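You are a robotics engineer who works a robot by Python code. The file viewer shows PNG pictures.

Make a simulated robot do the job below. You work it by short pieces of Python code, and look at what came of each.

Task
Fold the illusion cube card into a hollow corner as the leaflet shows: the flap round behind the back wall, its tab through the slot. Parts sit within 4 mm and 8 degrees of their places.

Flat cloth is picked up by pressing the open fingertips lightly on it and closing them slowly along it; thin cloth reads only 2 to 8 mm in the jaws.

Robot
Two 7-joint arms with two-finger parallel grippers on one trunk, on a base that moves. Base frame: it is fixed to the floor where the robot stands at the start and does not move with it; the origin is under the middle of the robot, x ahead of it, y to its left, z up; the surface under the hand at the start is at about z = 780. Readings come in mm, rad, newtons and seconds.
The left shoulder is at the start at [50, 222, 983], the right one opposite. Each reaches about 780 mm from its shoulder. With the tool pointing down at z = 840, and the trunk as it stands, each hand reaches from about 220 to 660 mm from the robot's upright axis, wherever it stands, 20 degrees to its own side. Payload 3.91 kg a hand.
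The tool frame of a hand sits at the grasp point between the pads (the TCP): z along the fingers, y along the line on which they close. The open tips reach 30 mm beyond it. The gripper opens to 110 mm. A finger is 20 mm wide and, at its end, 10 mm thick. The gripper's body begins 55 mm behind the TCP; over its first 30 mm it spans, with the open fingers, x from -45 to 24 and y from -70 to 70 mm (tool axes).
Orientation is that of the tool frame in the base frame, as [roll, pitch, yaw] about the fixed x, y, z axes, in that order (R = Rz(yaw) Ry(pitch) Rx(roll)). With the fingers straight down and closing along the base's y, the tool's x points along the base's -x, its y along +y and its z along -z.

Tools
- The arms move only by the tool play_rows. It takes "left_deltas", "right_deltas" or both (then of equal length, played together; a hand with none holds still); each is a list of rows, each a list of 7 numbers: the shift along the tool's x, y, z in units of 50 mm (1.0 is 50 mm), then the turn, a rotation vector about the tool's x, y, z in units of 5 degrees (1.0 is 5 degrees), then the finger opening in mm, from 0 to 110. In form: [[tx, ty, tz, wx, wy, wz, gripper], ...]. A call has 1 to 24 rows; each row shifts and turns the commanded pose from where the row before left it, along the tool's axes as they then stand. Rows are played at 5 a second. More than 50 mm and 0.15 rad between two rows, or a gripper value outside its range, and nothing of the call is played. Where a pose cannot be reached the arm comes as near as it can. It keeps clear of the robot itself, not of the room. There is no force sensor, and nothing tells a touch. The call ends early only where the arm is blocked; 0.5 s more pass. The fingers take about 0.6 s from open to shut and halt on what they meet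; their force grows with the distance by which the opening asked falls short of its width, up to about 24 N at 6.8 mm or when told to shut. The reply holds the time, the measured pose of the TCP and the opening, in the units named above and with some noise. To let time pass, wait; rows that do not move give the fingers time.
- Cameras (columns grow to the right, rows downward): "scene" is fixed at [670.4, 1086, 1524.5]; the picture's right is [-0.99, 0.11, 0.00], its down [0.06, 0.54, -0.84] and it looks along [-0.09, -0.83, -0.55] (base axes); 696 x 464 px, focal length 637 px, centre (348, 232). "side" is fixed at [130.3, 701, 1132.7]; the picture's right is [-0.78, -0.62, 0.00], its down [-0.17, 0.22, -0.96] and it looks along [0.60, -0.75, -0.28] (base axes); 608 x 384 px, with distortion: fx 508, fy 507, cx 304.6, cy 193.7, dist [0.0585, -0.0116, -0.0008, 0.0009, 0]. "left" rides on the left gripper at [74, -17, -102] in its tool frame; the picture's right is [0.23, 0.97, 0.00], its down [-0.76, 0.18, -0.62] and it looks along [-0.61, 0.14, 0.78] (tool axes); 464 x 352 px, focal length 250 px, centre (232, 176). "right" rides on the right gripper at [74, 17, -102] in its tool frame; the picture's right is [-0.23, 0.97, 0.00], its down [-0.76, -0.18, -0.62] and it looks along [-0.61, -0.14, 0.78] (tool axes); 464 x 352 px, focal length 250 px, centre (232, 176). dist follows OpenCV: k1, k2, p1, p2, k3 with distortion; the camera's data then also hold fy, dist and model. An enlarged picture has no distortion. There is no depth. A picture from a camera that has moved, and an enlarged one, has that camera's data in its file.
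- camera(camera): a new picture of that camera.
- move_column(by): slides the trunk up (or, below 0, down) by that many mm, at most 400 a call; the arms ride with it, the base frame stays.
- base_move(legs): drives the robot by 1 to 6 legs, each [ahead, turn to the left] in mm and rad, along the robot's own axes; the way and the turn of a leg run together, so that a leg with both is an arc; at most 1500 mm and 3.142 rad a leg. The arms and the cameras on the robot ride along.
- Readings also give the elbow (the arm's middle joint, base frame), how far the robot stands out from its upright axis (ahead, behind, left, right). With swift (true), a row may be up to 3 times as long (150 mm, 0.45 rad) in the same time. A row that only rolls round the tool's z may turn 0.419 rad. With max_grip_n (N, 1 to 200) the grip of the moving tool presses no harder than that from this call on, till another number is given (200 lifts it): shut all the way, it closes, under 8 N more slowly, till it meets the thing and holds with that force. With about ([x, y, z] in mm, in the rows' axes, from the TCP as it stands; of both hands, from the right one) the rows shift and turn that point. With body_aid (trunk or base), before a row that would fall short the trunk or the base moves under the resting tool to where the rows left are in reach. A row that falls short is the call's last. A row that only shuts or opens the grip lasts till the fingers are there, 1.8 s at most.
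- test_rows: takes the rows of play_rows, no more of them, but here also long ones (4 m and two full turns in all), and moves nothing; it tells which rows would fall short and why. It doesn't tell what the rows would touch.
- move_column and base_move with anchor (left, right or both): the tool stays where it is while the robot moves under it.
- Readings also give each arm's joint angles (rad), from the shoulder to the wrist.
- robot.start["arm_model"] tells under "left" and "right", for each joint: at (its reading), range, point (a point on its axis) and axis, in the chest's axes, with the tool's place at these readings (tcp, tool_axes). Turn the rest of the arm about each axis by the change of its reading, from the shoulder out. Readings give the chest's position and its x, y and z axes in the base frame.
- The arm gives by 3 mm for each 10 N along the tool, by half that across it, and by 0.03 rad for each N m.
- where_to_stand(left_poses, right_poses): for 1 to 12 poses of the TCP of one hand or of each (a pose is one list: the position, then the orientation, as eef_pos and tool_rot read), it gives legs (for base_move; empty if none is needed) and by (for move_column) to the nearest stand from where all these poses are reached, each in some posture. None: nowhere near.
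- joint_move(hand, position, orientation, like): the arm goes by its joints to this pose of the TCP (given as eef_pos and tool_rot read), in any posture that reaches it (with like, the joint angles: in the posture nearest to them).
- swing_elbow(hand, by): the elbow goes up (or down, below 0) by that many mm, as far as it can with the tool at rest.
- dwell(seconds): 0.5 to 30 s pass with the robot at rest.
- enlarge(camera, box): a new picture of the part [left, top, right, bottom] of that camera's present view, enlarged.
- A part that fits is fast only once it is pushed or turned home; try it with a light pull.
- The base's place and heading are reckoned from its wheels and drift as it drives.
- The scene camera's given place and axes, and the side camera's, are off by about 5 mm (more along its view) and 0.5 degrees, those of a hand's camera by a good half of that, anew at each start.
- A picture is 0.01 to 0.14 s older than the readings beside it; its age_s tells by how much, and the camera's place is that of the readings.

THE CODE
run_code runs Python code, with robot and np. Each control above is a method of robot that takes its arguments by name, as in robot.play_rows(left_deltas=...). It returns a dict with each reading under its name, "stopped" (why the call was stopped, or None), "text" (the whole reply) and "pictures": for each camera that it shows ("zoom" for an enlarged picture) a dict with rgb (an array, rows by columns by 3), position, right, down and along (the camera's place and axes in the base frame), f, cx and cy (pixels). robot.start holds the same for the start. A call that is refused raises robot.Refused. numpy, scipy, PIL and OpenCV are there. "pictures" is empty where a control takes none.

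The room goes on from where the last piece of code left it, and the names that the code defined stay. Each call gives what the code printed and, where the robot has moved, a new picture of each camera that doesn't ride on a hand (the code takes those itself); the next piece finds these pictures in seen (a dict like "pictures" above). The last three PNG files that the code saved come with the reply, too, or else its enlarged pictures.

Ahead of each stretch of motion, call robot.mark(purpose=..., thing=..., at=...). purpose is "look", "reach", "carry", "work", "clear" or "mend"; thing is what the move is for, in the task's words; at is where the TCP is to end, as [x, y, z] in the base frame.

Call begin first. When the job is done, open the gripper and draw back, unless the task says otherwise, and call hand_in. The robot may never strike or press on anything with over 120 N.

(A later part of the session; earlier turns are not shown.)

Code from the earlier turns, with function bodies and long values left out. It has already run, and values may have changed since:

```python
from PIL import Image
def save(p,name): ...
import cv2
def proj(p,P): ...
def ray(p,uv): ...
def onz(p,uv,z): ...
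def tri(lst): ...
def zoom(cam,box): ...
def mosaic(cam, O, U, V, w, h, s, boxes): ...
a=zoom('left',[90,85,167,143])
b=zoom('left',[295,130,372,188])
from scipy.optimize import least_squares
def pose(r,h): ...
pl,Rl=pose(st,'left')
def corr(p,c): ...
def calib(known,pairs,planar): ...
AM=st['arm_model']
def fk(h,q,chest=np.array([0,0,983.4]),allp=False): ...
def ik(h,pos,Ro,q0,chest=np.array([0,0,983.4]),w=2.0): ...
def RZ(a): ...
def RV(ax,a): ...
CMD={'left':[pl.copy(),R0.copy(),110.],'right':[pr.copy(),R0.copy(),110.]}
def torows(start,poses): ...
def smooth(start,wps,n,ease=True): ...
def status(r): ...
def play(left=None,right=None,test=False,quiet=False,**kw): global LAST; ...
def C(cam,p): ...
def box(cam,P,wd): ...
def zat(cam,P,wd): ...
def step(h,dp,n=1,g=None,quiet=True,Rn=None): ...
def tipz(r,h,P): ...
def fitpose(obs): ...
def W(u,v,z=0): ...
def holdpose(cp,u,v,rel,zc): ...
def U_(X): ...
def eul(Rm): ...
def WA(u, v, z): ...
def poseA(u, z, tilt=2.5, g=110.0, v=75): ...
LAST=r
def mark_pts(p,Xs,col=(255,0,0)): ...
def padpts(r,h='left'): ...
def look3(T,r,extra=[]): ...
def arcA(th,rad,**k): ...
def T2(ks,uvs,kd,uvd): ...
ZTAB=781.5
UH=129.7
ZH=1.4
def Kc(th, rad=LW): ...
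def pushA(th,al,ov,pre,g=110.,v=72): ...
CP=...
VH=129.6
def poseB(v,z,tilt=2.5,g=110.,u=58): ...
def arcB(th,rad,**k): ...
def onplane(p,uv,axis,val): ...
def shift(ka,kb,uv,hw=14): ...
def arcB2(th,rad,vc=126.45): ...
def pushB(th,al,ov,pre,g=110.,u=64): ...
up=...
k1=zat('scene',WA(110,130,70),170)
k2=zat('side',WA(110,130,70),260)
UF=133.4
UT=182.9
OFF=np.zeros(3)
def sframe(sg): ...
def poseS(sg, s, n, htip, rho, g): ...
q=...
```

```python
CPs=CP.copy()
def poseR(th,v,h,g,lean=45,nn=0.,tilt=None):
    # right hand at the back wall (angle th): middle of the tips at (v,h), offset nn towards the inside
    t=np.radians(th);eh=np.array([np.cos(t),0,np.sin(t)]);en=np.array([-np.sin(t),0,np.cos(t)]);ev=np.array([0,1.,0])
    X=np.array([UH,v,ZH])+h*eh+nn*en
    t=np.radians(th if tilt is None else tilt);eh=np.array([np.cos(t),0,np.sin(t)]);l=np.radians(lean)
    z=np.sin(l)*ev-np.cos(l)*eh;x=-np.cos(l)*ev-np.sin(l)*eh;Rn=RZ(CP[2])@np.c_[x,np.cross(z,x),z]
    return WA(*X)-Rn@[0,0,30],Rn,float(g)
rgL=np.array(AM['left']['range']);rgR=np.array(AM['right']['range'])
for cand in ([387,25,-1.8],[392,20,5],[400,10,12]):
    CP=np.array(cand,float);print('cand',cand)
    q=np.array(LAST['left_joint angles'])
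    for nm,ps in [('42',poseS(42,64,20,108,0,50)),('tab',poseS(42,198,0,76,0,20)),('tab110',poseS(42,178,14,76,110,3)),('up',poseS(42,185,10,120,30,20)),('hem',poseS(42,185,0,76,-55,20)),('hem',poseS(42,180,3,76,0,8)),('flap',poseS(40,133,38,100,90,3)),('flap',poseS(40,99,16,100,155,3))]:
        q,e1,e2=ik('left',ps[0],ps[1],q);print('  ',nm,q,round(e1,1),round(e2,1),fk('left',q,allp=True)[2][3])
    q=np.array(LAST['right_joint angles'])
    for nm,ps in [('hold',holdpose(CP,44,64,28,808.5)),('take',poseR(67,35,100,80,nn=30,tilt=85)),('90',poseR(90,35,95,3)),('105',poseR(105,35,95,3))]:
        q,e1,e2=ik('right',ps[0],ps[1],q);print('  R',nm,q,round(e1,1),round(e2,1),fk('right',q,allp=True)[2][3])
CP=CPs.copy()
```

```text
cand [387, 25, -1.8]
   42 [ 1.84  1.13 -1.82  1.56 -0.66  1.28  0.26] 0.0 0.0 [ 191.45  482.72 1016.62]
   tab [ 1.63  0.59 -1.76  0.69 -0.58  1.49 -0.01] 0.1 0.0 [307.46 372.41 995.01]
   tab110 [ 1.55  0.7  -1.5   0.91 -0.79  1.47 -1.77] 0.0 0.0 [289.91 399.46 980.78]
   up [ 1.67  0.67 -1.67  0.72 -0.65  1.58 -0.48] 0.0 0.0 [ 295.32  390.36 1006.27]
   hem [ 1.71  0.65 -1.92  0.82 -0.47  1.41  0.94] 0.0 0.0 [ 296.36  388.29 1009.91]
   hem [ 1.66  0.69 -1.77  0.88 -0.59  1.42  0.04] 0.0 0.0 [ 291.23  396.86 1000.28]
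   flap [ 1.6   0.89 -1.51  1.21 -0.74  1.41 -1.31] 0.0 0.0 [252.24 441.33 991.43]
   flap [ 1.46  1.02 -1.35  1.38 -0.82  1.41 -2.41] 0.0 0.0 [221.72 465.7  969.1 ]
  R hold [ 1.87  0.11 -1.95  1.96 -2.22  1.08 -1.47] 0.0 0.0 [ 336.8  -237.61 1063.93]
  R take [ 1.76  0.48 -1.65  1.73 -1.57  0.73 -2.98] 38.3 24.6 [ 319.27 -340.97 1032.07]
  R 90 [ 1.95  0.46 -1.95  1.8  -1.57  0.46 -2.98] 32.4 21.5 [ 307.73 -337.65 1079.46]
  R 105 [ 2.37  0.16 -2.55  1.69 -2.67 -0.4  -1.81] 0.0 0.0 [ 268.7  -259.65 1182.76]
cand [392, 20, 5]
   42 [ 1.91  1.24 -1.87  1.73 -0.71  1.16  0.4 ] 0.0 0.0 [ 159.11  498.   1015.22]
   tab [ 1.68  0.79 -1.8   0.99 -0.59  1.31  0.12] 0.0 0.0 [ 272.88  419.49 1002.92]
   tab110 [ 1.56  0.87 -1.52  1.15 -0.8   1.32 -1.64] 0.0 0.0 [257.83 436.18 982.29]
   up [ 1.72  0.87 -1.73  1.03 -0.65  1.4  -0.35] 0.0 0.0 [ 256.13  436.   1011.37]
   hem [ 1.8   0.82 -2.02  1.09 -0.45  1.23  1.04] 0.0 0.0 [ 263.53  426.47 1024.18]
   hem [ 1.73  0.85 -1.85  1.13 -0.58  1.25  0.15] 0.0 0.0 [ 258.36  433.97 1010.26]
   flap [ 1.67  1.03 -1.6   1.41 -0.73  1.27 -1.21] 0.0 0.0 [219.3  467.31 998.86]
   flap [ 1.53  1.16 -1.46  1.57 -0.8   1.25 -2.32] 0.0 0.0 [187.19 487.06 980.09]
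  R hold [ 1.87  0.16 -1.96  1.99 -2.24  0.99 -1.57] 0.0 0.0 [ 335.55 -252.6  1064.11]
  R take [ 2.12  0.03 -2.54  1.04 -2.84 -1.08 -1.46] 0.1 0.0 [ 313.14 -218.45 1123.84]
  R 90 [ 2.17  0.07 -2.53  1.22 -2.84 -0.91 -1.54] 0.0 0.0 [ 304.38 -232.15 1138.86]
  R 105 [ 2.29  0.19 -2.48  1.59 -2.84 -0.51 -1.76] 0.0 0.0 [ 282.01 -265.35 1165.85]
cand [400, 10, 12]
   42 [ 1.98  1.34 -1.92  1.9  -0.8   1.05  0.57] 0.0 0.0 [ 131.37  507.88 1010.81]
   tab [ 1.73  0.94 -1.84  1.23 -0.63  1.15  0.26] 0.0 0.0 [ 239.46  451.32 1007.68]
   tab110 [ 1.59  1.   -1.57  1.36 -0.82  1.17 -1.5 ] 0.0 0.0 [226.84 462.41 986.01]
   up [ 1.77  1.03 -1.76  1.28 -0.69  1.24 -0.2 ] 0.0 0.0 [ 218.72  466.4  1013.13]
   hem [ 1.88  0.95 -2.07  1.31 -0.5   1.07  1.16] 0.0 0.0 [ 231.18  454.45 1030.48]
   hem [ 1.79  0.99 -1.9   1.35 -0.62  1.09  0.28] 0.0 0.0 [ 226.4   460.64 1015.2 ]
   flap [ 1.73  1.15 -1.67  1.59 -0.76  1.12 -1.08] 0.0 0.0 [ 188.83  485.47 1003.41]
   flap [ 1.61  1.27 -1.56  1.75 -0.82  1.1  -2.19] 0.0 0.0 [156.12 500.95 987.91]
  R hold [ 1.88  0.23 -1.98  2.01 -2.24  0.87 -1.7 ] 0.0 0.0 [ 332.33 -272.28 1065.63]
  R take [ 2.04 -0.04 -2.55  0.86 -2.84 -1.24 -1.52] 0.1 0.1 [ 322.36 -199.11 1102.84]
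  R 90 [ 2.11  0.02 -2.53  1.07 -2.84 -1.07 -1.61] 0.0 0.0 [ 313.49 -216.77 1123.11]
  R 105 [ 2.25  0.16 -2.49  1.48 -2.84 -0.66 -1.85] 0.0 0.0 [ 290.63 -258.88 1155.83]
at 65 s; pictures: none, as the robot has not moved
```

```python
def poseR(th,v,h,g,lean=40,nn=0.,tilt=None):
    t=np.radians(th);eh=np.array([np.cos(t),0,np.sin(t)]);en=np.array([-np.sin(t),0,np.cos(t)]);ev=np.array([0,1.,0])
    X=np.array([UH,v,ZH])+h*eh+nn*en
    t=np.radians(th if tilt is None else tilt);eh=np.array([np.cos(t),0,np.sin(t)]);l=np.radians(lean)
    z=np.sin(l)*ev-np.cos(l)*eh;x=np.cos(l)*ev+np.sin(l)*eh;Rn=RZ(CP[2])@np.c_[x,np.cross(z,x),z]
    return WA(*X)-Rn@[0,0,30],Rn,float(g)
goal=np.array([394,26,3.5])
CP=goal.copy()
for lean in (25,40):
    q=np.array(LAST['right_joint angles'])
    h_=holdpose(CP,44,64,28,808.5);tk=poseR(67,35,100,80,nn=30,tilt=85,lean=lean)
    for ps in smooth(h_,[tk],6)+[poseR(90,35,95,3,lean=lean),poseR(105,35,95,3,lean=lean)]:
        q,e1,e2=ik('right',ps[0],ps[1],q);print('  R',lean,q,round(e1,1),round(e2,1),fk('right',q,allp=True)[2][3])
CP=CPs.copy()
def ride(c,cp0,cp1):
    Rz=RZ(cp1[2]-cp0[2]);return Rz@(c[0]-np.r_[cp0[:2],0])+np.r_[cp1[:2],0],Rz@c[1],c[2]
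n=12;t=np.arange(1,n+1)/n;t=0.5*t+0.5*(3*t**2-2*t**3)
Lp=[ride(CMD['left'],CP,CP+(goal-CP)*s) for s in t];Rp=[ride(CMD['right'],CP,CP+(goal-CP)*s) for s in t]
print(Lp[-1][0]-CMD['left'][0],Rp[-1][0]-CMD['right'][0])
play(left=Lp,right=Rp,test=True)
```

```text
R 25 [ 1.86  0.14 -1.88  1.87 -2.05  1.05 -1.51] 0.0 0.0 [ 336.86 -246.12 1061.6 ]
  R 25 [ 1.83  0.14 -1.78  1.7  -1.79  1.15 -1.42] 0.0 0.0 [ 338.16 -245.11 1057.01]
  R 25 [ 1.8   0.12 -1.67  1.45 -1.53  1.27 -1.28] 0.0 0.0 [ 340.32 -239.06 1049.78]
  R 25 [ 1.77  0.09 -1.59  1.18 -1.32  1.38 -1.1 ] 0.0 0.0 [ 342.23 -228.67 1042.91]
  R 25 [ 1.75  0.05 -1.54  0.95 -1.19  1.46 -0.92] 0.0 0.0 [ 343.2  -217.98 1038.12]
  R 25 [ 1.74  0.03 -1.51  0.82 -1.11  1.5  -0.8 ] 0.0 0.0 [ 343.43 -211.38 1035.92]
  R 25 [ 1.74  0.13 -1.53  1.06 -1.18  1.37 -0.7 ] 0.0 0.0 [ 343.15 -242.34 1034.75]
  R 25 [ 1.77  0.3  -1.57  1.51 -1.43  1.14 -0.46] 0.0 0.0 [ 334.21 -291.34 1041.91]
  R 40 [ 1.85  0.16 -1.87  1.87 -2.03  1.03 -1.54] 0.0 0.0 [ 336.98 -252.13 1059.06]
  R 40 [ 1.81  0.19 -1.76  1.7  -1.73  1.09 -1.49] 0.0 0.0 [ 338.54 -259.69 1049.1 ]
  R 40 [ 1.75  0.2  -1.64  1.47 -1.45  1.19 -1.37] 0.0 0.0 [ 340.93 -262.2  1035.71]
  R 40 [ 1.71  0.2  -1.55  1.24 -1.23  1.27 -1.18] 0.0 0.0 [ 342.98 -260.89 1023.94]
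  R 40 [ 1.67  0.2  -1.49  1.07 -1.08  1.3  -0.98] 0.0 0.0 [ 344.07 -260.49 1015.6 ]
  R 40 [ 1.66  0.2  -1.46  1.   -1.    1.3  -0.83] 0.0 0.0 [ 344.31 -262.03 1011.21]
  R 40 [ 1.65  0.28 -1.48  1.19 -1.07  1.18 -0.78] 0.0 0.0 [ 340.23 -286.44 1008.27]
  R 40 [ 1.67  0.44 -1.53  1.58 -1.32  0.93 -0.62] 0.0 0.0 [ 326.57 -330.16 1012.23]
[-12.35 -72.55  -0.  ] [ -9.9  -75.32  -0.  ]
left_deltas 12 max step 7.627797674411302 max turn 0.009568884042603957
right_deltas 12 max step 7.872087775029341 max turn 0.00956888404260398
every row is in reach
at 65 s; pictures: scene, side
```

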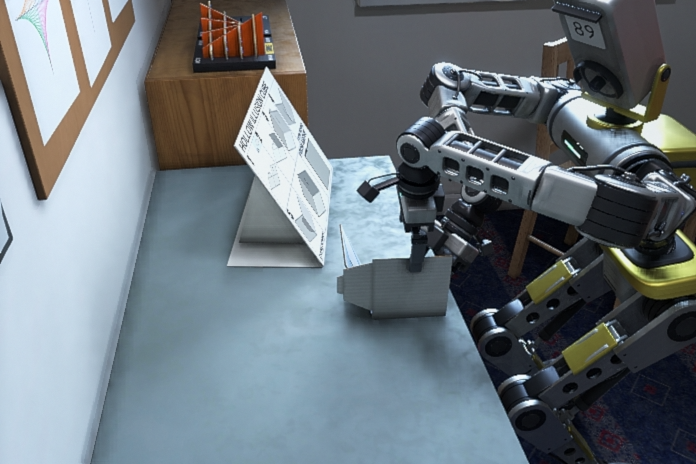

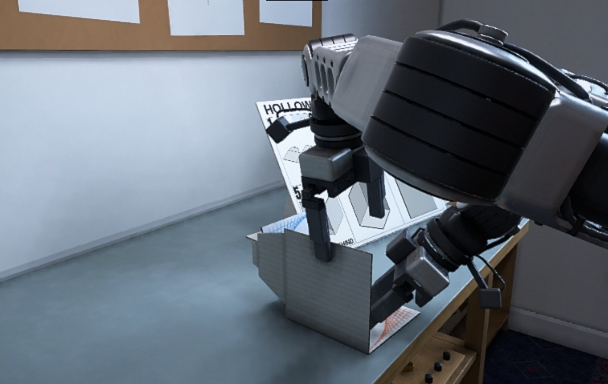

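```python
robot.mark(purpose='carry',thing='illusion cube card (into reach for the tab)',at=[float(v) for v in Rp[-1][0]])
r=play(left=Lp,right=Rp)
CP=goal.copy()
k1=zat('scene',WA(100,130,70),150);save(k1,'a.png');k2=zat('side',WA(80,110,60),220);save(k2,'b.png');save(robot.camera(camera='left')['pictures']['left'],'c.png')
```

```text
left pos [453.3 111.8 930.4] err [ 0.39  0.64 -0.08] rot err [ 0.06 -0.17 -0.23] open 110.0 q [ 2.13  0.6  -1.91  1.64 -1.01  1.37  1.  ] elb [270.9, 375.8, 1113.2]
right pos [424.9  86.1 812.3] err [0.71 2.85 3.8 ] rot err [ 0.27 -0.57 -0.04] open 60.2 q [ 1.87  0.14 -1.95  1.96 -2.23  1.01 -1.56] elb [335.8, -245.4, 1063.4]
t 67.7 stopped None chest [-0.8, 0.1, 982.2]
at 68 s; pictures: scene, side, a.png, b.png, c.png
```

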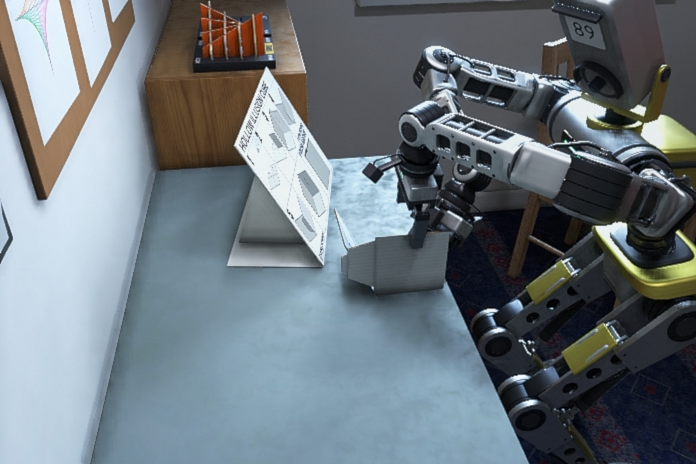

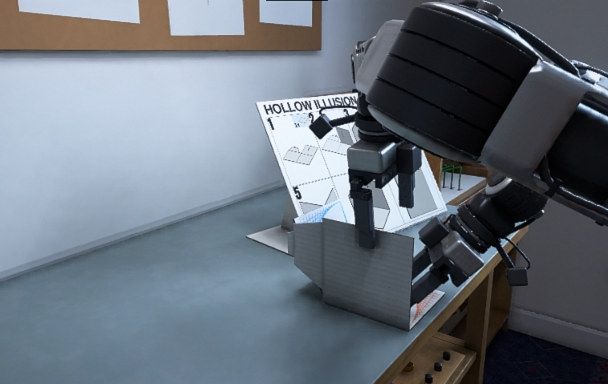

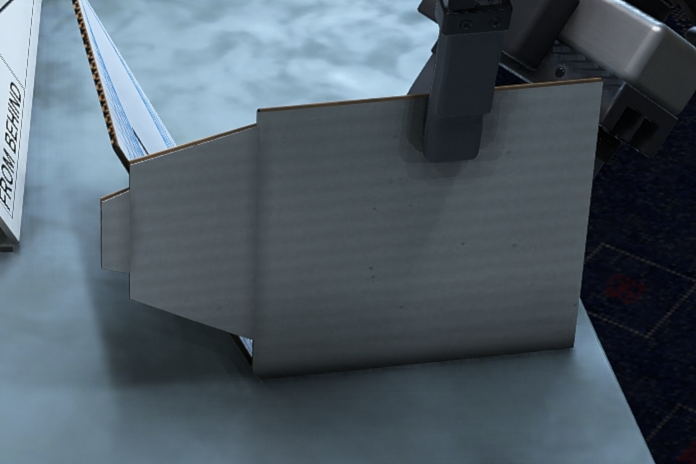

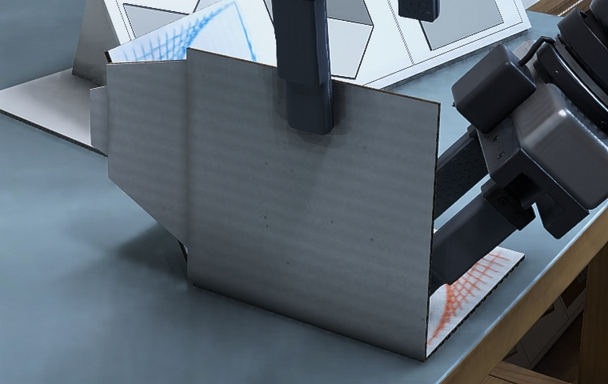

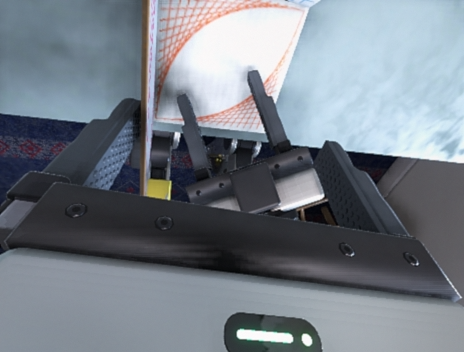

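```python
TH=1.45
def cardpt(S,part,a,b,f):
    # S: x,y,yaw,back,side,flap,tab ; f=+1 printed face, -1 plain face
    th,sg,ph_,ta=np.radians(S[3:7]);f=f*TH
    if part=='base':X=np.array([a,b,ZH+f])
    elif part=='back':X=np.array([UH+b*np.cos(th)-f*np.sin(th),a,ZH+b*np.sin(th)+f*np.cos(th)])
    else:
        if part=='side':s,n=a,f
        elif part=='flap':s,n=UF+a*np.cos(ph_)-f*np.sin(ph_),a*np.sin(ph_)+f*np.cos(ph_)
        else:s,n=UF+49.5*np.cos(ph_)+a*np.cos(ph_+ta)-f*np.sin(ph_+ta),49.5*np.sin(ph_)+a*np.sin(ph_+ta)+f*np.cos(ph_+ta)
        X=np.array([s,VH+b*np.cos(sg)-n*np.sin(sg),ZH+b*np.sin(sg)+n*np.cos(sg)])
    return np.array([S[0],S[1],ZTAB])+RZ(S[2])@X
POLY={'base':[(0,0),(UH,0),(UH,VH),(0,VH)],'back':[(0,0),(127.5,0),(127.5,129.7),(0,129.7)],'slot':[(77.5,59),(82,59),(82,100.7),(77.5,100.7)],
 'side':[(0.2,0),(UF,0),(UF,129.6),(0.2,129.6)],'flap':[(0,19),(49.5,47.2),(49.5,111.5),(0,121)],'tab':[(0,61),(11,63.5),(11,95.6),(0,98)]}
def overlay(p,S,scale=1,faces=(1,-1),parts=None):
    im=p['rgb'].copy()
    if scale!=1: im=cv2.resize(im,None,fx=scale,fy=scale,interpolation=cv2.INTER_CUBIC)
    for nm,pl_ in POLY.items():
        if parts and nm not in parts: continue
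        for f in faces:
            X=np.array([cardpt(S,'back' if nm=='slot' else nm,a,b,f) for a,b in pl_])
            if np.any((X-p['position'])@p['along']<5):continue
            uv=(proj(p,X)*scale-0.5)*16
            cv2.polylines(im,[uv.astype(np.int32)],True,(255,40,40) if f>0 else (40,255,40),1,cv2.LINE_AA,4)
    return im
def fitS(S0,free,obs):
    S0=np.array(S0,float)
    def f(v):
        S=S0.copy();S[free]=v
        return np.concatenate([(proj(p,cardpt(S,*pt))[0]-uv)*np.linalg.norm(cardpt(S,*pt)-p['position'])/p['f'] for p,pt,uv in obs])
    s=least_squares(f,S0[free]);S=S0.copy();S[free]=s.x;print('S',S,'res mm',s.fun);return S
c1,c2=C('scene',k1),C('side',k2)
S=fitS([394,26,3.5,67,90,0,0],[0,1,2,3,4,5],[(c1,('side',UF,129.6,-1),(257,111)),(c1,('side',0.2,129.6,-1),(601.5,80)),(c1,('flap',49.5,111.5,-1),(130.5,164)),(c1,('tab',11,95.6,-1),(101,202)),(c1,('tab',11,63.5,-1),(101.5,268)),(c1,('flap',49.5,47.2,-1),(130.5,298)),(c1,('back',127.5,129.7,-1),(112,146)),
 (c2,('side',UF,129.6,-1),(186,50)),(c2,('side',0.2,129.6,-1),(438,103)),(c2,('base',0,0,1),(524,254)),(c2,('flap',49.5,111.5,-1),(106,64)),(c2,('flap',49.5,47.2,-1),(108,182)),(c2,('tab',11,95.6,-1),(90,89))])
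Image.fromarray(overlay(c1,S)).save('a.png');Image.fromarray(overlay(c2,S)).save('b.png')
```

```text
S [396.96  25.94   3.15  63.89  89.39  -1.28   0.  ] res mm [ 0.65  0.45 -0.24  0.55 -0.47  0.42 -0.13  0.14 -0.21  0.71 -0.61  0.84  0.42  0.82  0.76 -0.92  0.16  0.22  0.62 -0.57  0.31  0.07  0.15 -2.16
 -0.04 -0.15]
at 68 s; pictures: a.png, b.png
```

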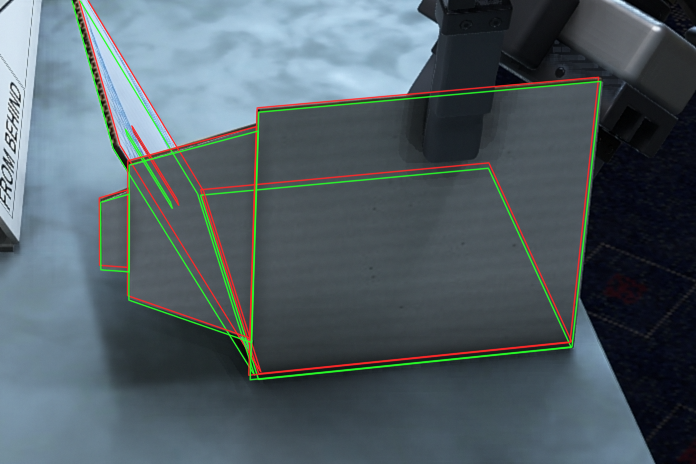

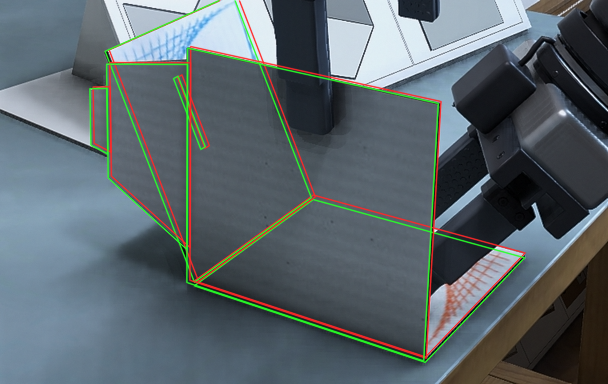

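```python
CP=S[:3].copy()
dn=[pushB(*a_) for a_ in [(88,13,22,0,106,66),(83,16,22,0,100,70),(76,21,22,0,92,76),(68,27,22,0,82,84),(60,33,22,0,72,92),(52,39,22,0,62,100),(45,45,22,0,56,106),(40,50,22,0,52,110),(37,53,22,0,52,112)]]
t_=robot.test_rows(left_deltas=torows(CMD['left'],dn))['text'];print(t_)
if 'every row' in t_:
    robot.mark(purpose='reach',thing='tab of the card (side wall eased back on the way)',at=[float(v) for v in dn[-1][0]])
    r=play(left=dn)
    k1=zat('scene',WA(100,190,60),170);save(k1,'a.png');k2=zat('side',WA(100,170,60),240);save(k2,'b.png');k3=robot.camera(camera='left')['pictures']['left'];save(k3,'c.png')
```

```text
every row is in reach
left pos [496.1 254.4 885.5] err [-0.44 -0.52  1.16] rot err [-0.07 -0.29  0.01] open 52.6 q [ 1.71  1.08 -1.72  1.39 -0.61  1.27  0.21] elb [209.1, 472.4, 1001.7]
right pos [425.4  83.3 811.2] err [1.21 0.05 2.7 ] rot err [ 0.18 -0.42  0.02] open 59.8 q [ 1.87  0.14 -1.95  1.96 -2.23  1.01 -1.56] elb [332.8, -249.3, 1065.5]
t 70.0 stopped None chest [-0.8, -0.1, 982.2]
at 70 s; pictures: scene, side, a.png, b.png, c.png
```

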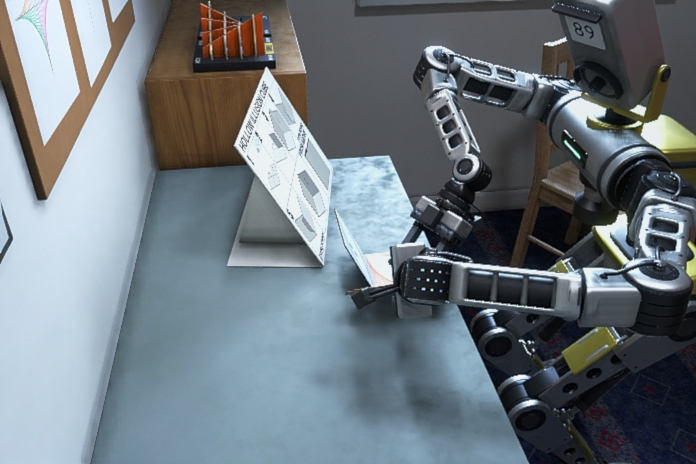

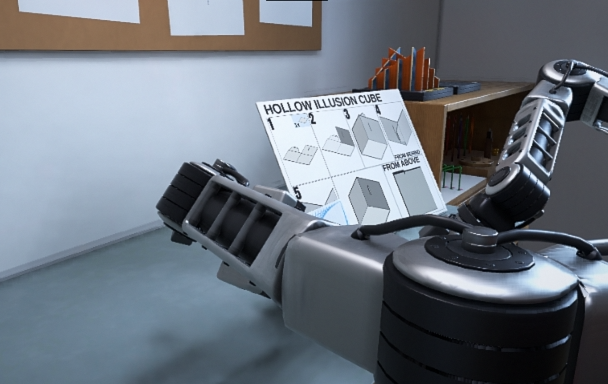

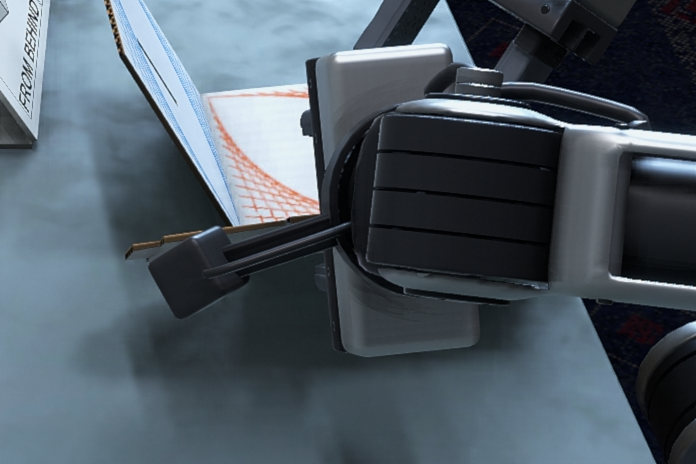

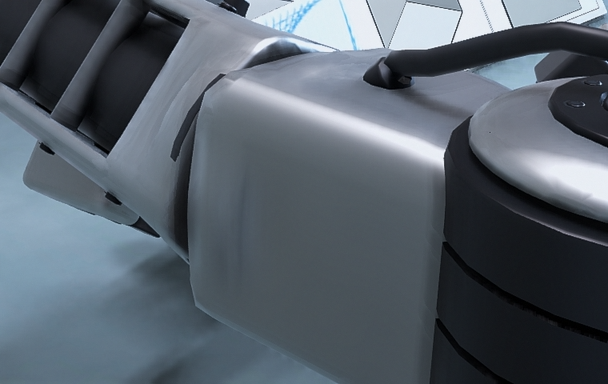

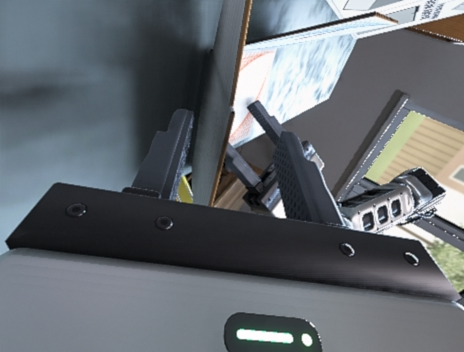

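```python
ha=zoom('left',[150,90,230,151]);hb=zoom('left',[250,115,330,176]);hc=zoom('left',[170,0,400,175])
Image.fromarray(np.hstack([ha['rgb'],hb['rgb']])).save('a.png');save(hc,'b.png')
k1=zat('scene',cardpt([*CP,64,43,0,0],'flap',20,100,0),116);Image.fromarray(np.hstack([k1['rgb'],overlay(C('scene',k1),[*CP,64,43,0,0])])).save('c.png')
```

```text
at 70 s; pictures: a.png, b.png, c.png
```

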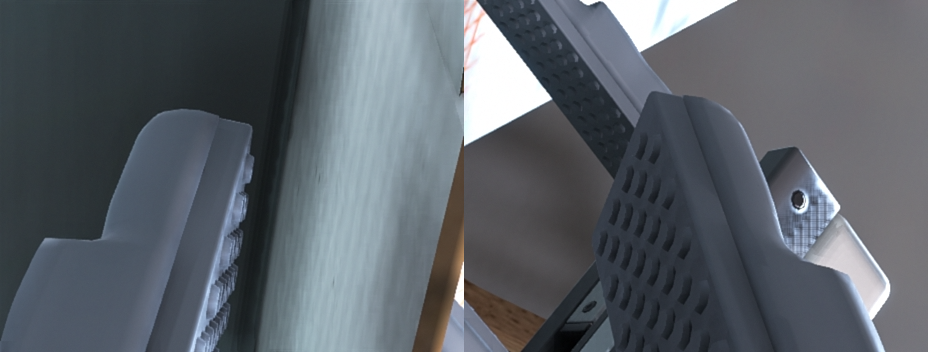

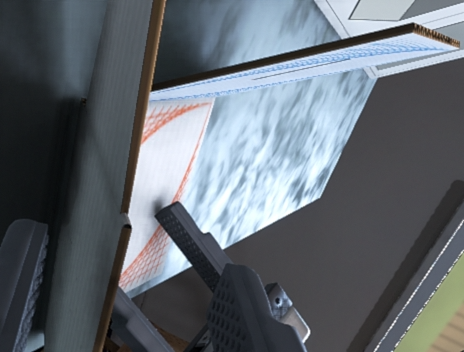

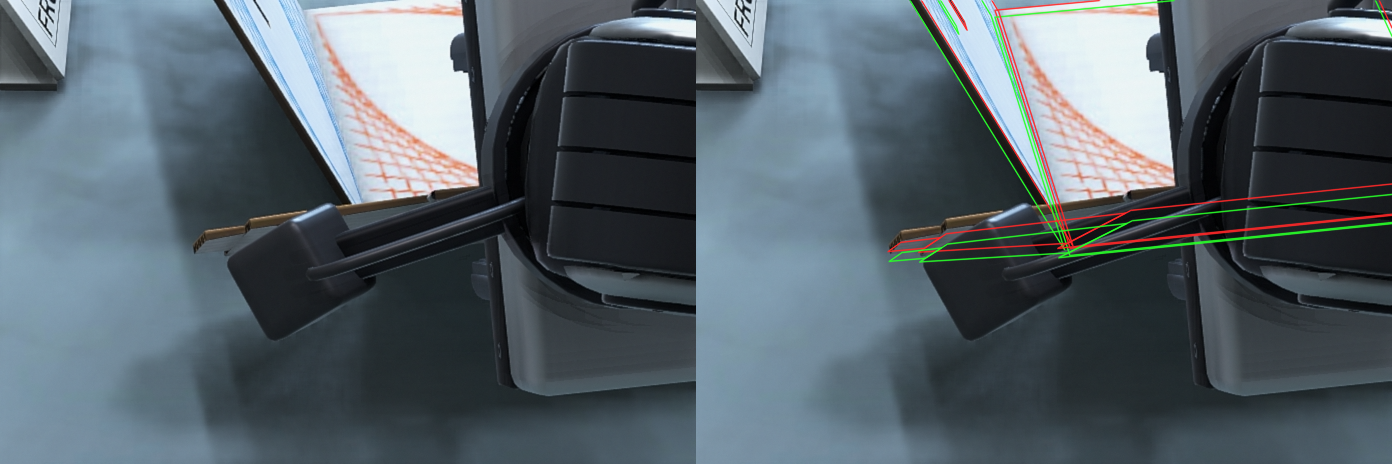

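```python
def toolcam(p,pos,Rm):
    q=dict(p);q['position']=Rm.T@(np.array(p['position'])-pos)
    for k in('right','down','along'):q[k]=Rm.T@np.array(p[k])
    return q
NOM=toolcam(a,pl,Rl);print({k:NOM[k] for k in('position','right','down','along')});print({k:toolcam(ha,*pose(r,'left'))[k] for k in('position','right','down','along')})
def hcam(p,c,pos=np.zeros(3),Rm=np.eye(3),nom=None):
    nom=nom or NOM
    q=dict(p)
    for k in('position','right','down','along'):q[k]=nom[k]
    q=corr(q,c);q['position']=pos+Rm@q['position']
    for k in('right','down','along'):q[k]=Rm@q[k]
    return q
NOM['position']=np.array([74,-17,-102.])
fobs=[(a,(315,95),[10,-55,30]),(a,(314,278),[-10,-55,30]),(b,(187,60),[10,55,30]),(b,(105,211),[-10,55,30]),(ha,(254,123),[10,-26.2,30]),(hb,(186,90),[10,26.2,30]),(hb,(127,245),[-10,26.2,30])]
def f(v):
    res=list(v[:3]/2.5)+list(v[3:6]/0.25)+[v[6]/1.0]
    for p,uv,P in fobs:
        P=np.array(P,float);P[1]-=np.sign(P[1])*v[6];res+=list((proj(hcam(p,v[:6]),P)[0]-uv)/2.5)
    return np.array(res)
s=least_squares(f,np.zeros(7));HC=s.x[:6];print(s.x,s.fun[7:]*2.5)
c1=C('scene',k1)
S=fitS([*CP,64,45,0,0],[0,1,4],[(c1,('side',UF,129.6,1),(433,190)),(c1,('flap',49.5,111.5,1),(248,218)),(c1,('flap',49.5,111.5,-1),(248,227)),(c1,('tab',11,95.6,1),(205,231)),(c1,('tab',11,63.5,-1),(193.5,253)),(c1,('base',UH-1.5,0,1),(306,9))])
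Image.fromarray(np.hstack([overlay(hcam(hc,HC,*pose(r,'left')),S),overlay(hcam(hc,HC,*CMD['left'][:2]),S)])).save('b.png');Image.fromarray(overlay(c1,S)).save('c.png')
```

```text
{'position': array([  71.71,  -16.32, -101.45]), 'right': array([ 0.23,  0.97, -0.  ]), 'down': array([-0.76,  0.18, -0.62]), 'along': array([-0.61,  0.14,  0.78])}
{'position': array([  73.6 ,  -17.11, -104.09]), 'right': array([ 0.23,  0.97, -0.  ]), 'down': array([-0.76,  0.18, -0.62]), 'along': array([-0.61,  0.14,  0.78])}
[ 0.04 -2.23 -3.58  0.07 -0.09 -0.03 -0.67] [ 0.55 -1.65 -0.36  3.1   0.16  0.22  0.24  2.06 -0.41  0.14  1.03 -1.36 -1.59 -2.3 ]
S [396.77  26.02   3.15  64.    45.37   0.     0.  ] res mm [ 0.09  0.37  0.34 -0.13  0.68  0.23 -0.26 -0.66 -0.17 -0.12 -0.68  0.34]
at 70 s; pictures: b.png, c.png
```

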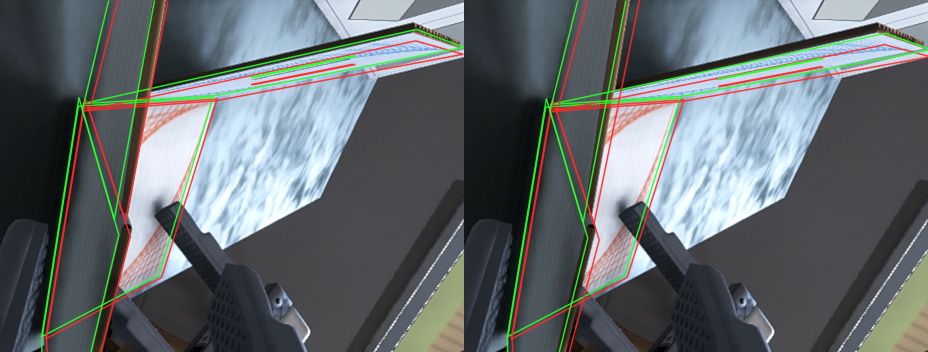

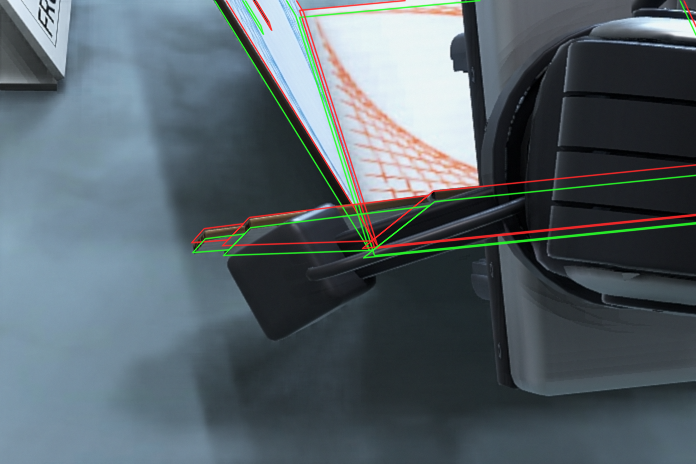

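```python
CP=S[:3].copy();SG=44.5
tg=poseS(SG,UT+16,0,80,0,22)
path=smooth(CMD['left'],[poseS(42,155,6,108,0,40),poseS(SG,UT+12,0,98,0,26),tg],9)
t_=robot.test_rows(left_deltas=torows(CMD['left'],path))['text'];print(t_)
if 'every row' in t_:
    robot.mark(purpose='reach',thing='tab of the card',at=[float(v) for v in tg[0]])
    r=play(left=path)
    hc=zoom('left',[180,70,300,200]);S=np.array([*CP,64,SG,0,0])
    Image.fromarray(np.hstack([hc['rgb'],overlay(hcam(hc,HC,*CMD['left'][:2]),S)])).save('b.png');save(robot.camera(camera='left')['pictures']['left'],'c.png')
```

```text
every row is in reach
left pos [583.4 245.6 861.8] err [-0.55  0.92  1.8 ] rot err [-0.15  0.16  0.06] open 21.4 q [ 1.67  0.7  -1.76  0.84 -0.64  1.41  0.11] elb [289.4, 399.9, 1001.2]
right pos [425.3  83.3 811.1] err [1.11 0.05 2.6 ] rot err [ 0.18 -0.42  0.02] open 59.8 q [ 1.88  0.14 -1.95  1.96 -2.23  1.01 -1.56] elb [332.8, -249.3, 1065.5]
t 72.2 stopped None chest [0.3, -0.1, 982.6]
at 72 s; pictures: scene, side, b.png, c.png
```

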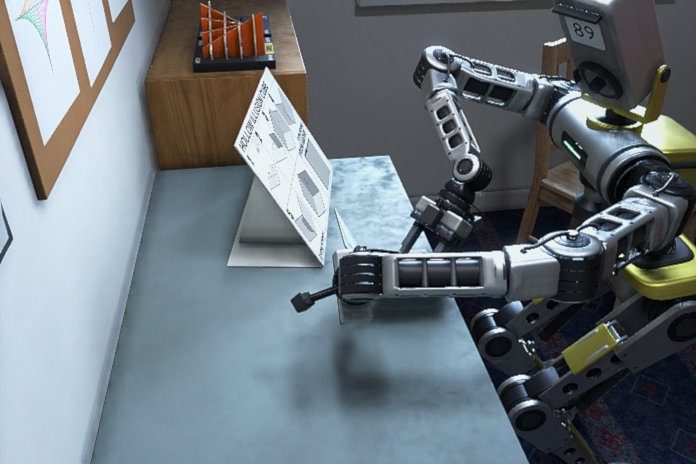

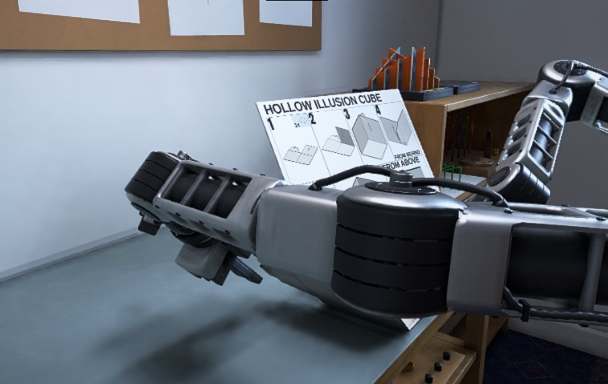

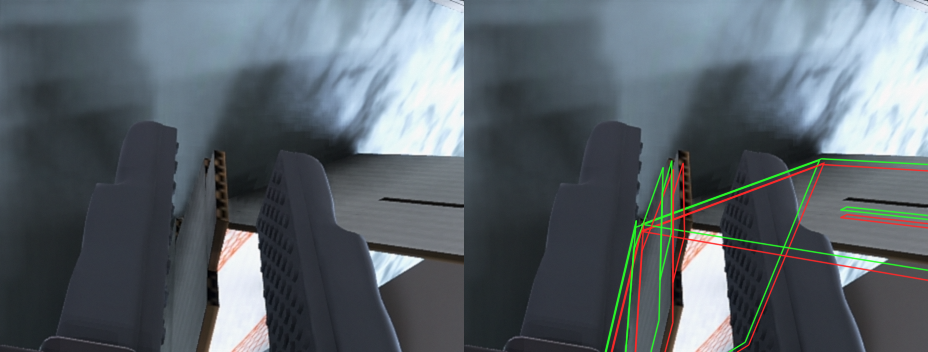

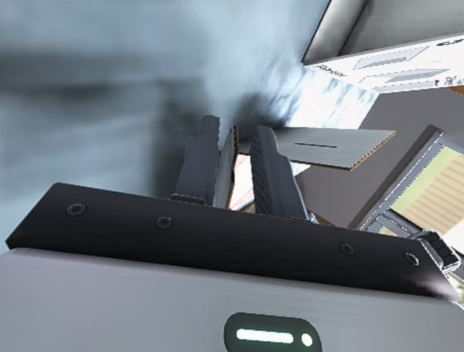

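```python
def big(p,S=None,cam=None,sc=2,gam=0.75):
    im=(255*(p['rgb']/255.)**gam).astype(np.uint8);q=dict(cam if cam is not None else p);q['rgb']=im
    if S is None: return cv2.resize(im,None,fx=sc,fy=sc,interpolation=cv2.INTER_CUBIC)
    return overlay(q,S,scale=sc)
hc=zoom('left',[185,112,295,196])
Image.fromarray(big(hc)).save('a.png')
cam=hcam(hc,HC,*CMD['left'][:2])
Image.fromarray(big(hc,S,cam)).save('b.png')
for pt in [('tab',11,63.5,1),('tab',11,63.5,-1),('tab',11,95.6,1),('tab',11,95.6,-1),('tab',0,98,1),('flap',49.5,111.5,1),('flap',49.5,111.5,-1),('flap',49.5,47.2,-1),('back',0,0,-1)]: print(pt,proj(cam,cardpt(S,*pt))*2)
```

```text
('tab', 11, 63.5, 1) [[424.19 153.58]]
('tab', 11, 63.5, -1) [[389.28 146.27]]
('tab', 11, 95.6, 1) [[428.89 377.41]]
('tab', 11, 95.6, -1) [[387.92 369.47]]
('tab', 0, 98, 1) [[392.82 521.04]]
('flap', 49.5, 111.5, 1) [[392.5  646.98]]
('flap', 49.5, 111.5, -1) [[349.71 639.51]]
('flap', 49.5, 47.2, -1) [[362.33 166.52]]
('back', 0, 0, -1) [[853.2 139.7]]
at 72 s; pictures: a.png, b.png
```

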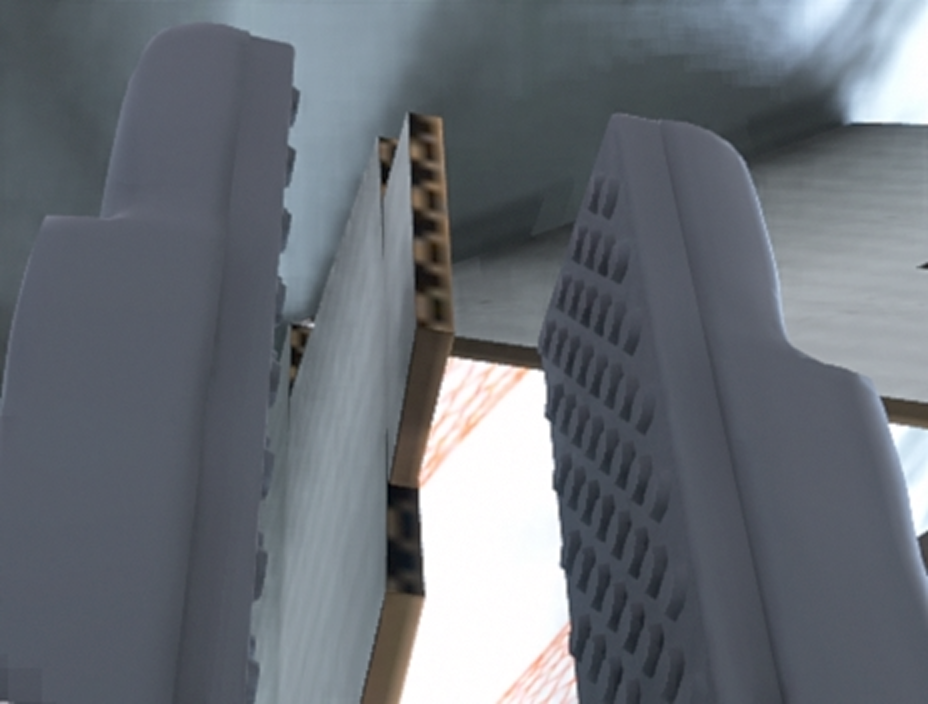

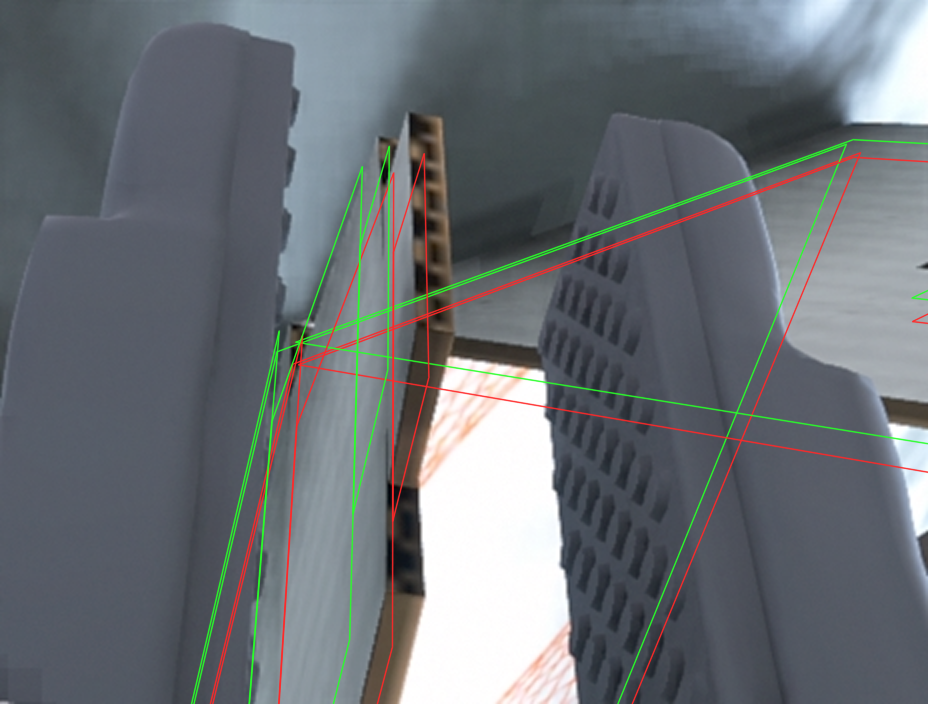

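```python
def fithand(p,S0,free,obs,sc=2,prior=(3,3,1.5),base=None,sd=2.0):
    # returns offset of the true hand from its commanded place, along (s,n,h)
    S0=np.array(S0,float);es,eh,en=sframe(S0[4]);B=RZ(S0[2])@np.c_[es,en,eh];base=base or CMD['left']
    def f(v):
        S=S0.copy();S[free]=v[3:];cam=hcam(p,HC,base[0]+B@v[:3],base[1])
        return np.concatenate([(proj(cam,cardpt(S,*pt))[0]*sc-uv)/sd for pt,uv in obs]+[v[:3]/np.array(prior)])
    s=least_squares(f,np.r_[0,0,0,S0[free]]);S=S0.copy();S[free]=s.x[3:]
    print('offset s,n,h',s.x[:3],'S',S,'res px',np.round(s.fun[:-3]*sd));return S,s.x[:3],B@s.x[:3]
obs=[(('tab',11,63.5,1),(442,117)),(('tab',11,63.5,-1),(409,113)),(('tab',11,95.6,1),(454,332)),(('tab',11,95.6,-1),(416,327)),(('tab',0,98,1),(419,487)),(('flap',49.5,111.5,1),(425,596)),(('flap',49.5,111.5,-1),(386,593)),(('flap',49.5,47.2,-1),(377,137)),(('back',0,0,-1),(850,122)),(('side',UF,0,-1),(289,324))]
S,o,ob=fithand(hc,S,[4],obs,sd=4)
print(ob, pose(r,'left')[0]-CMD['left'][0])
for P in ([10,-11.3,30],[10,11.3,30],[-10,11.3,30]):print(proj(hcam(hc,HC),P)*2)
```

```text
offset s,n,h [-1.65 -0.4   3.16] S [396.77  26.02   3.15  64.    45.22   0.     0.  ] res px [  1.   3.  -1.   0.   2.   5.  -0.   2.   1.  -7.  -1.   6.  -4.   2.   0.  -1.   6.   0.  -3. -17.]
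[-1.79  2.44  1.92] [-0.55  0.92  1.8 ]
[[299.1   42.34]]
[[610.74 109.37]]
[[535.6  339.53]]
at 72 s; pictures: none, as the robot has not moved
```

```python
SG=45.0
es,eh,en=sframe(SG);OFF=1.9*es+0.3*en-2.3*eh
def tabpose(rho,g=0.,rc=15.,ht=77,sg=None):
    r_=np.radians(rho);return poseS(SG if sg is None else sg,UT+rc*np.cos(r_),rc*np.sin(r_),ht,rho,g)
robot.mark(purpose='reach',thing='tab of the card',at=[float(v) for v in tabpose(0)[0]])
r=play(left=[tabpose(0,14),tabpose(0,0),tabpose(0,0)],quiet=True)
print(r['left_opening'])
save(zoom('left',[185,112,295,196]),'a.png')
rh=[3,9,17,25,33,41,49,57,65,73,81,89,97,104,109,111]
path=[tabpose(x) for x in rh]
t_=robot.test_rows(left_deltas=torows(CMD['left'],path))['text'];print(t_)
if 'every row' in t_:
    robot.mark(purpose='work',thing='tab of the card (bend at its crease)',at=[float(v) for v in path[-1][0]])
    r=play(left=path)
    hc=zoom('left',[150,80,350,232]);S=np.array([*CP,64,SG,0,111])
    Image.fromarray(big(hc)).save('b.png');save(robot.camera(camera='left')['pictures']['left'],'c.png')
```

```text
2.2
every row is in reach
left pos [565.6 229.7 869.3] err [0.3  0.61 2.25] rot err [-0.37  0.01  0.32] open 2.2 q [ 1.59  0.78 -1.51  1.04 -0.84  1.4  -1.67] elb [275.2, 421.0, 986.5]
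right pos [425.2  82.8 811.2] err [ 1.01 -0.45  2.7 ] rot err [ 0.18 -0.43 -0.32] open 59.8 q [ 1.88  0.15 -1.94  1.96 -2.21  1.01 -1.56] elb [333.6, -247.2, 1066.5]
t 76.6 stopped None chest [1.3, -0.3, 979.3]
at 77 s; pictures: scene, side, a.png, b.png, c.png
```

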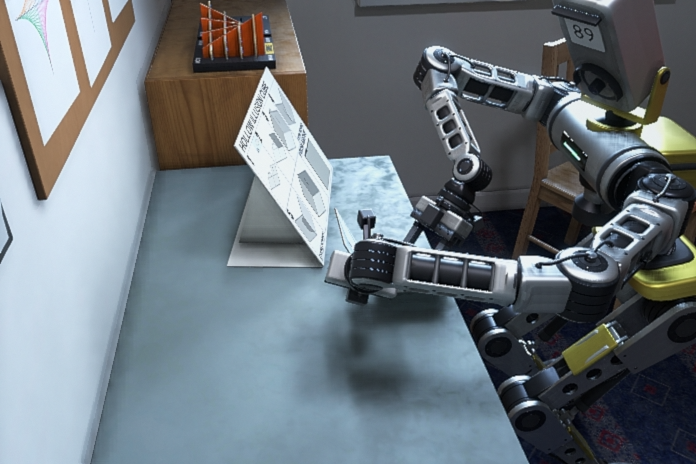

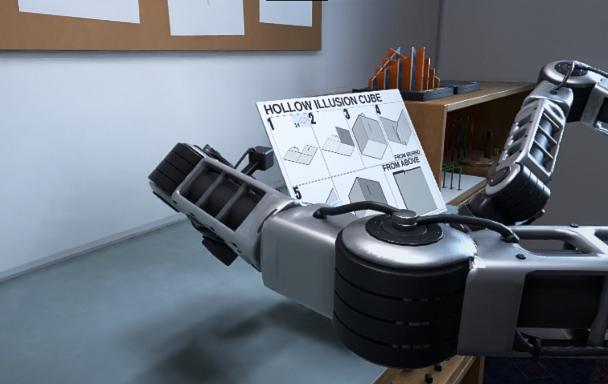

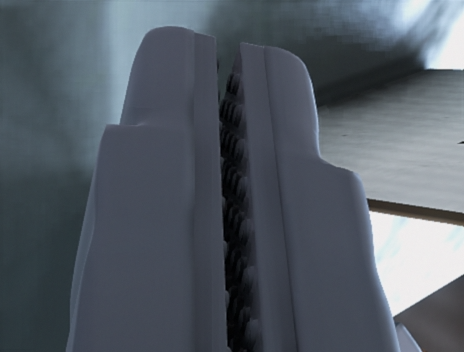

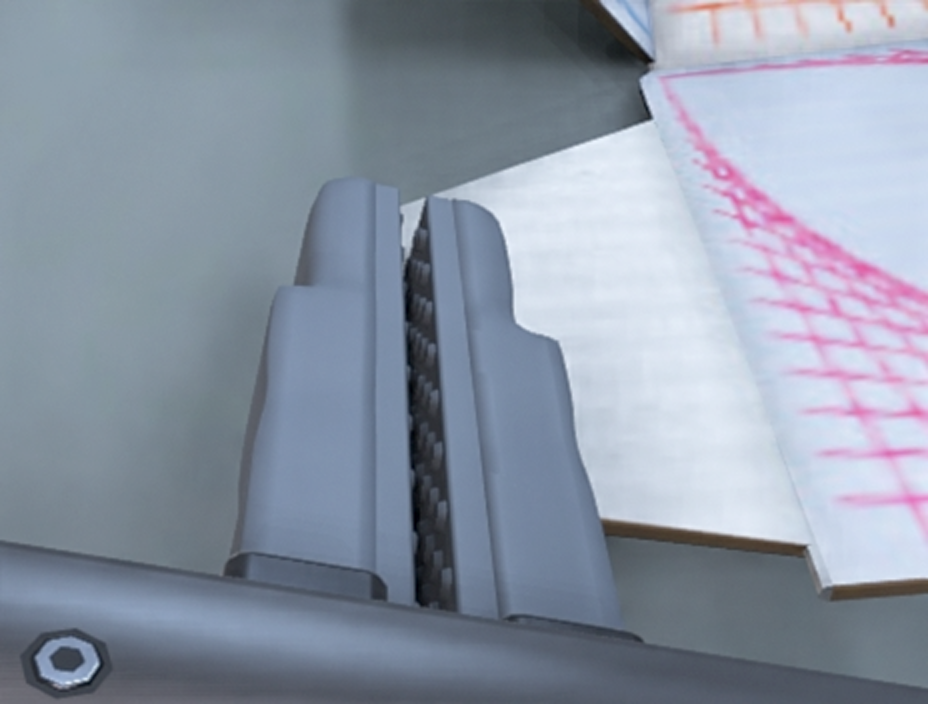

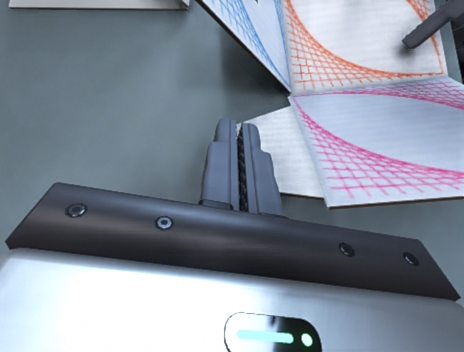

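```python
hf=zoom('left',[200,0,464,210])
obs=[(('side',UF,129.6,1),(831,589)),(('flap',0,121,1),(806,545)),(('flap',0,19,1),(653,120)),(('side',UF,0,1),(641,78))]
S,o,ob=fithand(hc,S,[4,5],obs,sd=3,prior=(2,2,2))
print(ob,RZ(CP[2])@OFF)
Image.fromarray(big(hc,S,hcam(hc,HC,CMD['left'][0]+ob,CMD['left'][1]))).save('b.png')
Image.fromarray(big(hf,S,hcam(hf,HC,CMD['left'][0]+ob,CMD['left'][1]))).save('a.png')
```

```text
offset s,n,h [-0.73  0.28  7.79] S [396.77  26.02   3.15  64.    41.22 -29.45 111.  ] res px [ 6.  6.  2. -6. -5.  3. -7. -3.]
[-1.02  5.26  5.71] [ 2.   -1.73 -1.41]
at 77 s; pictures: b.png, a.png
```

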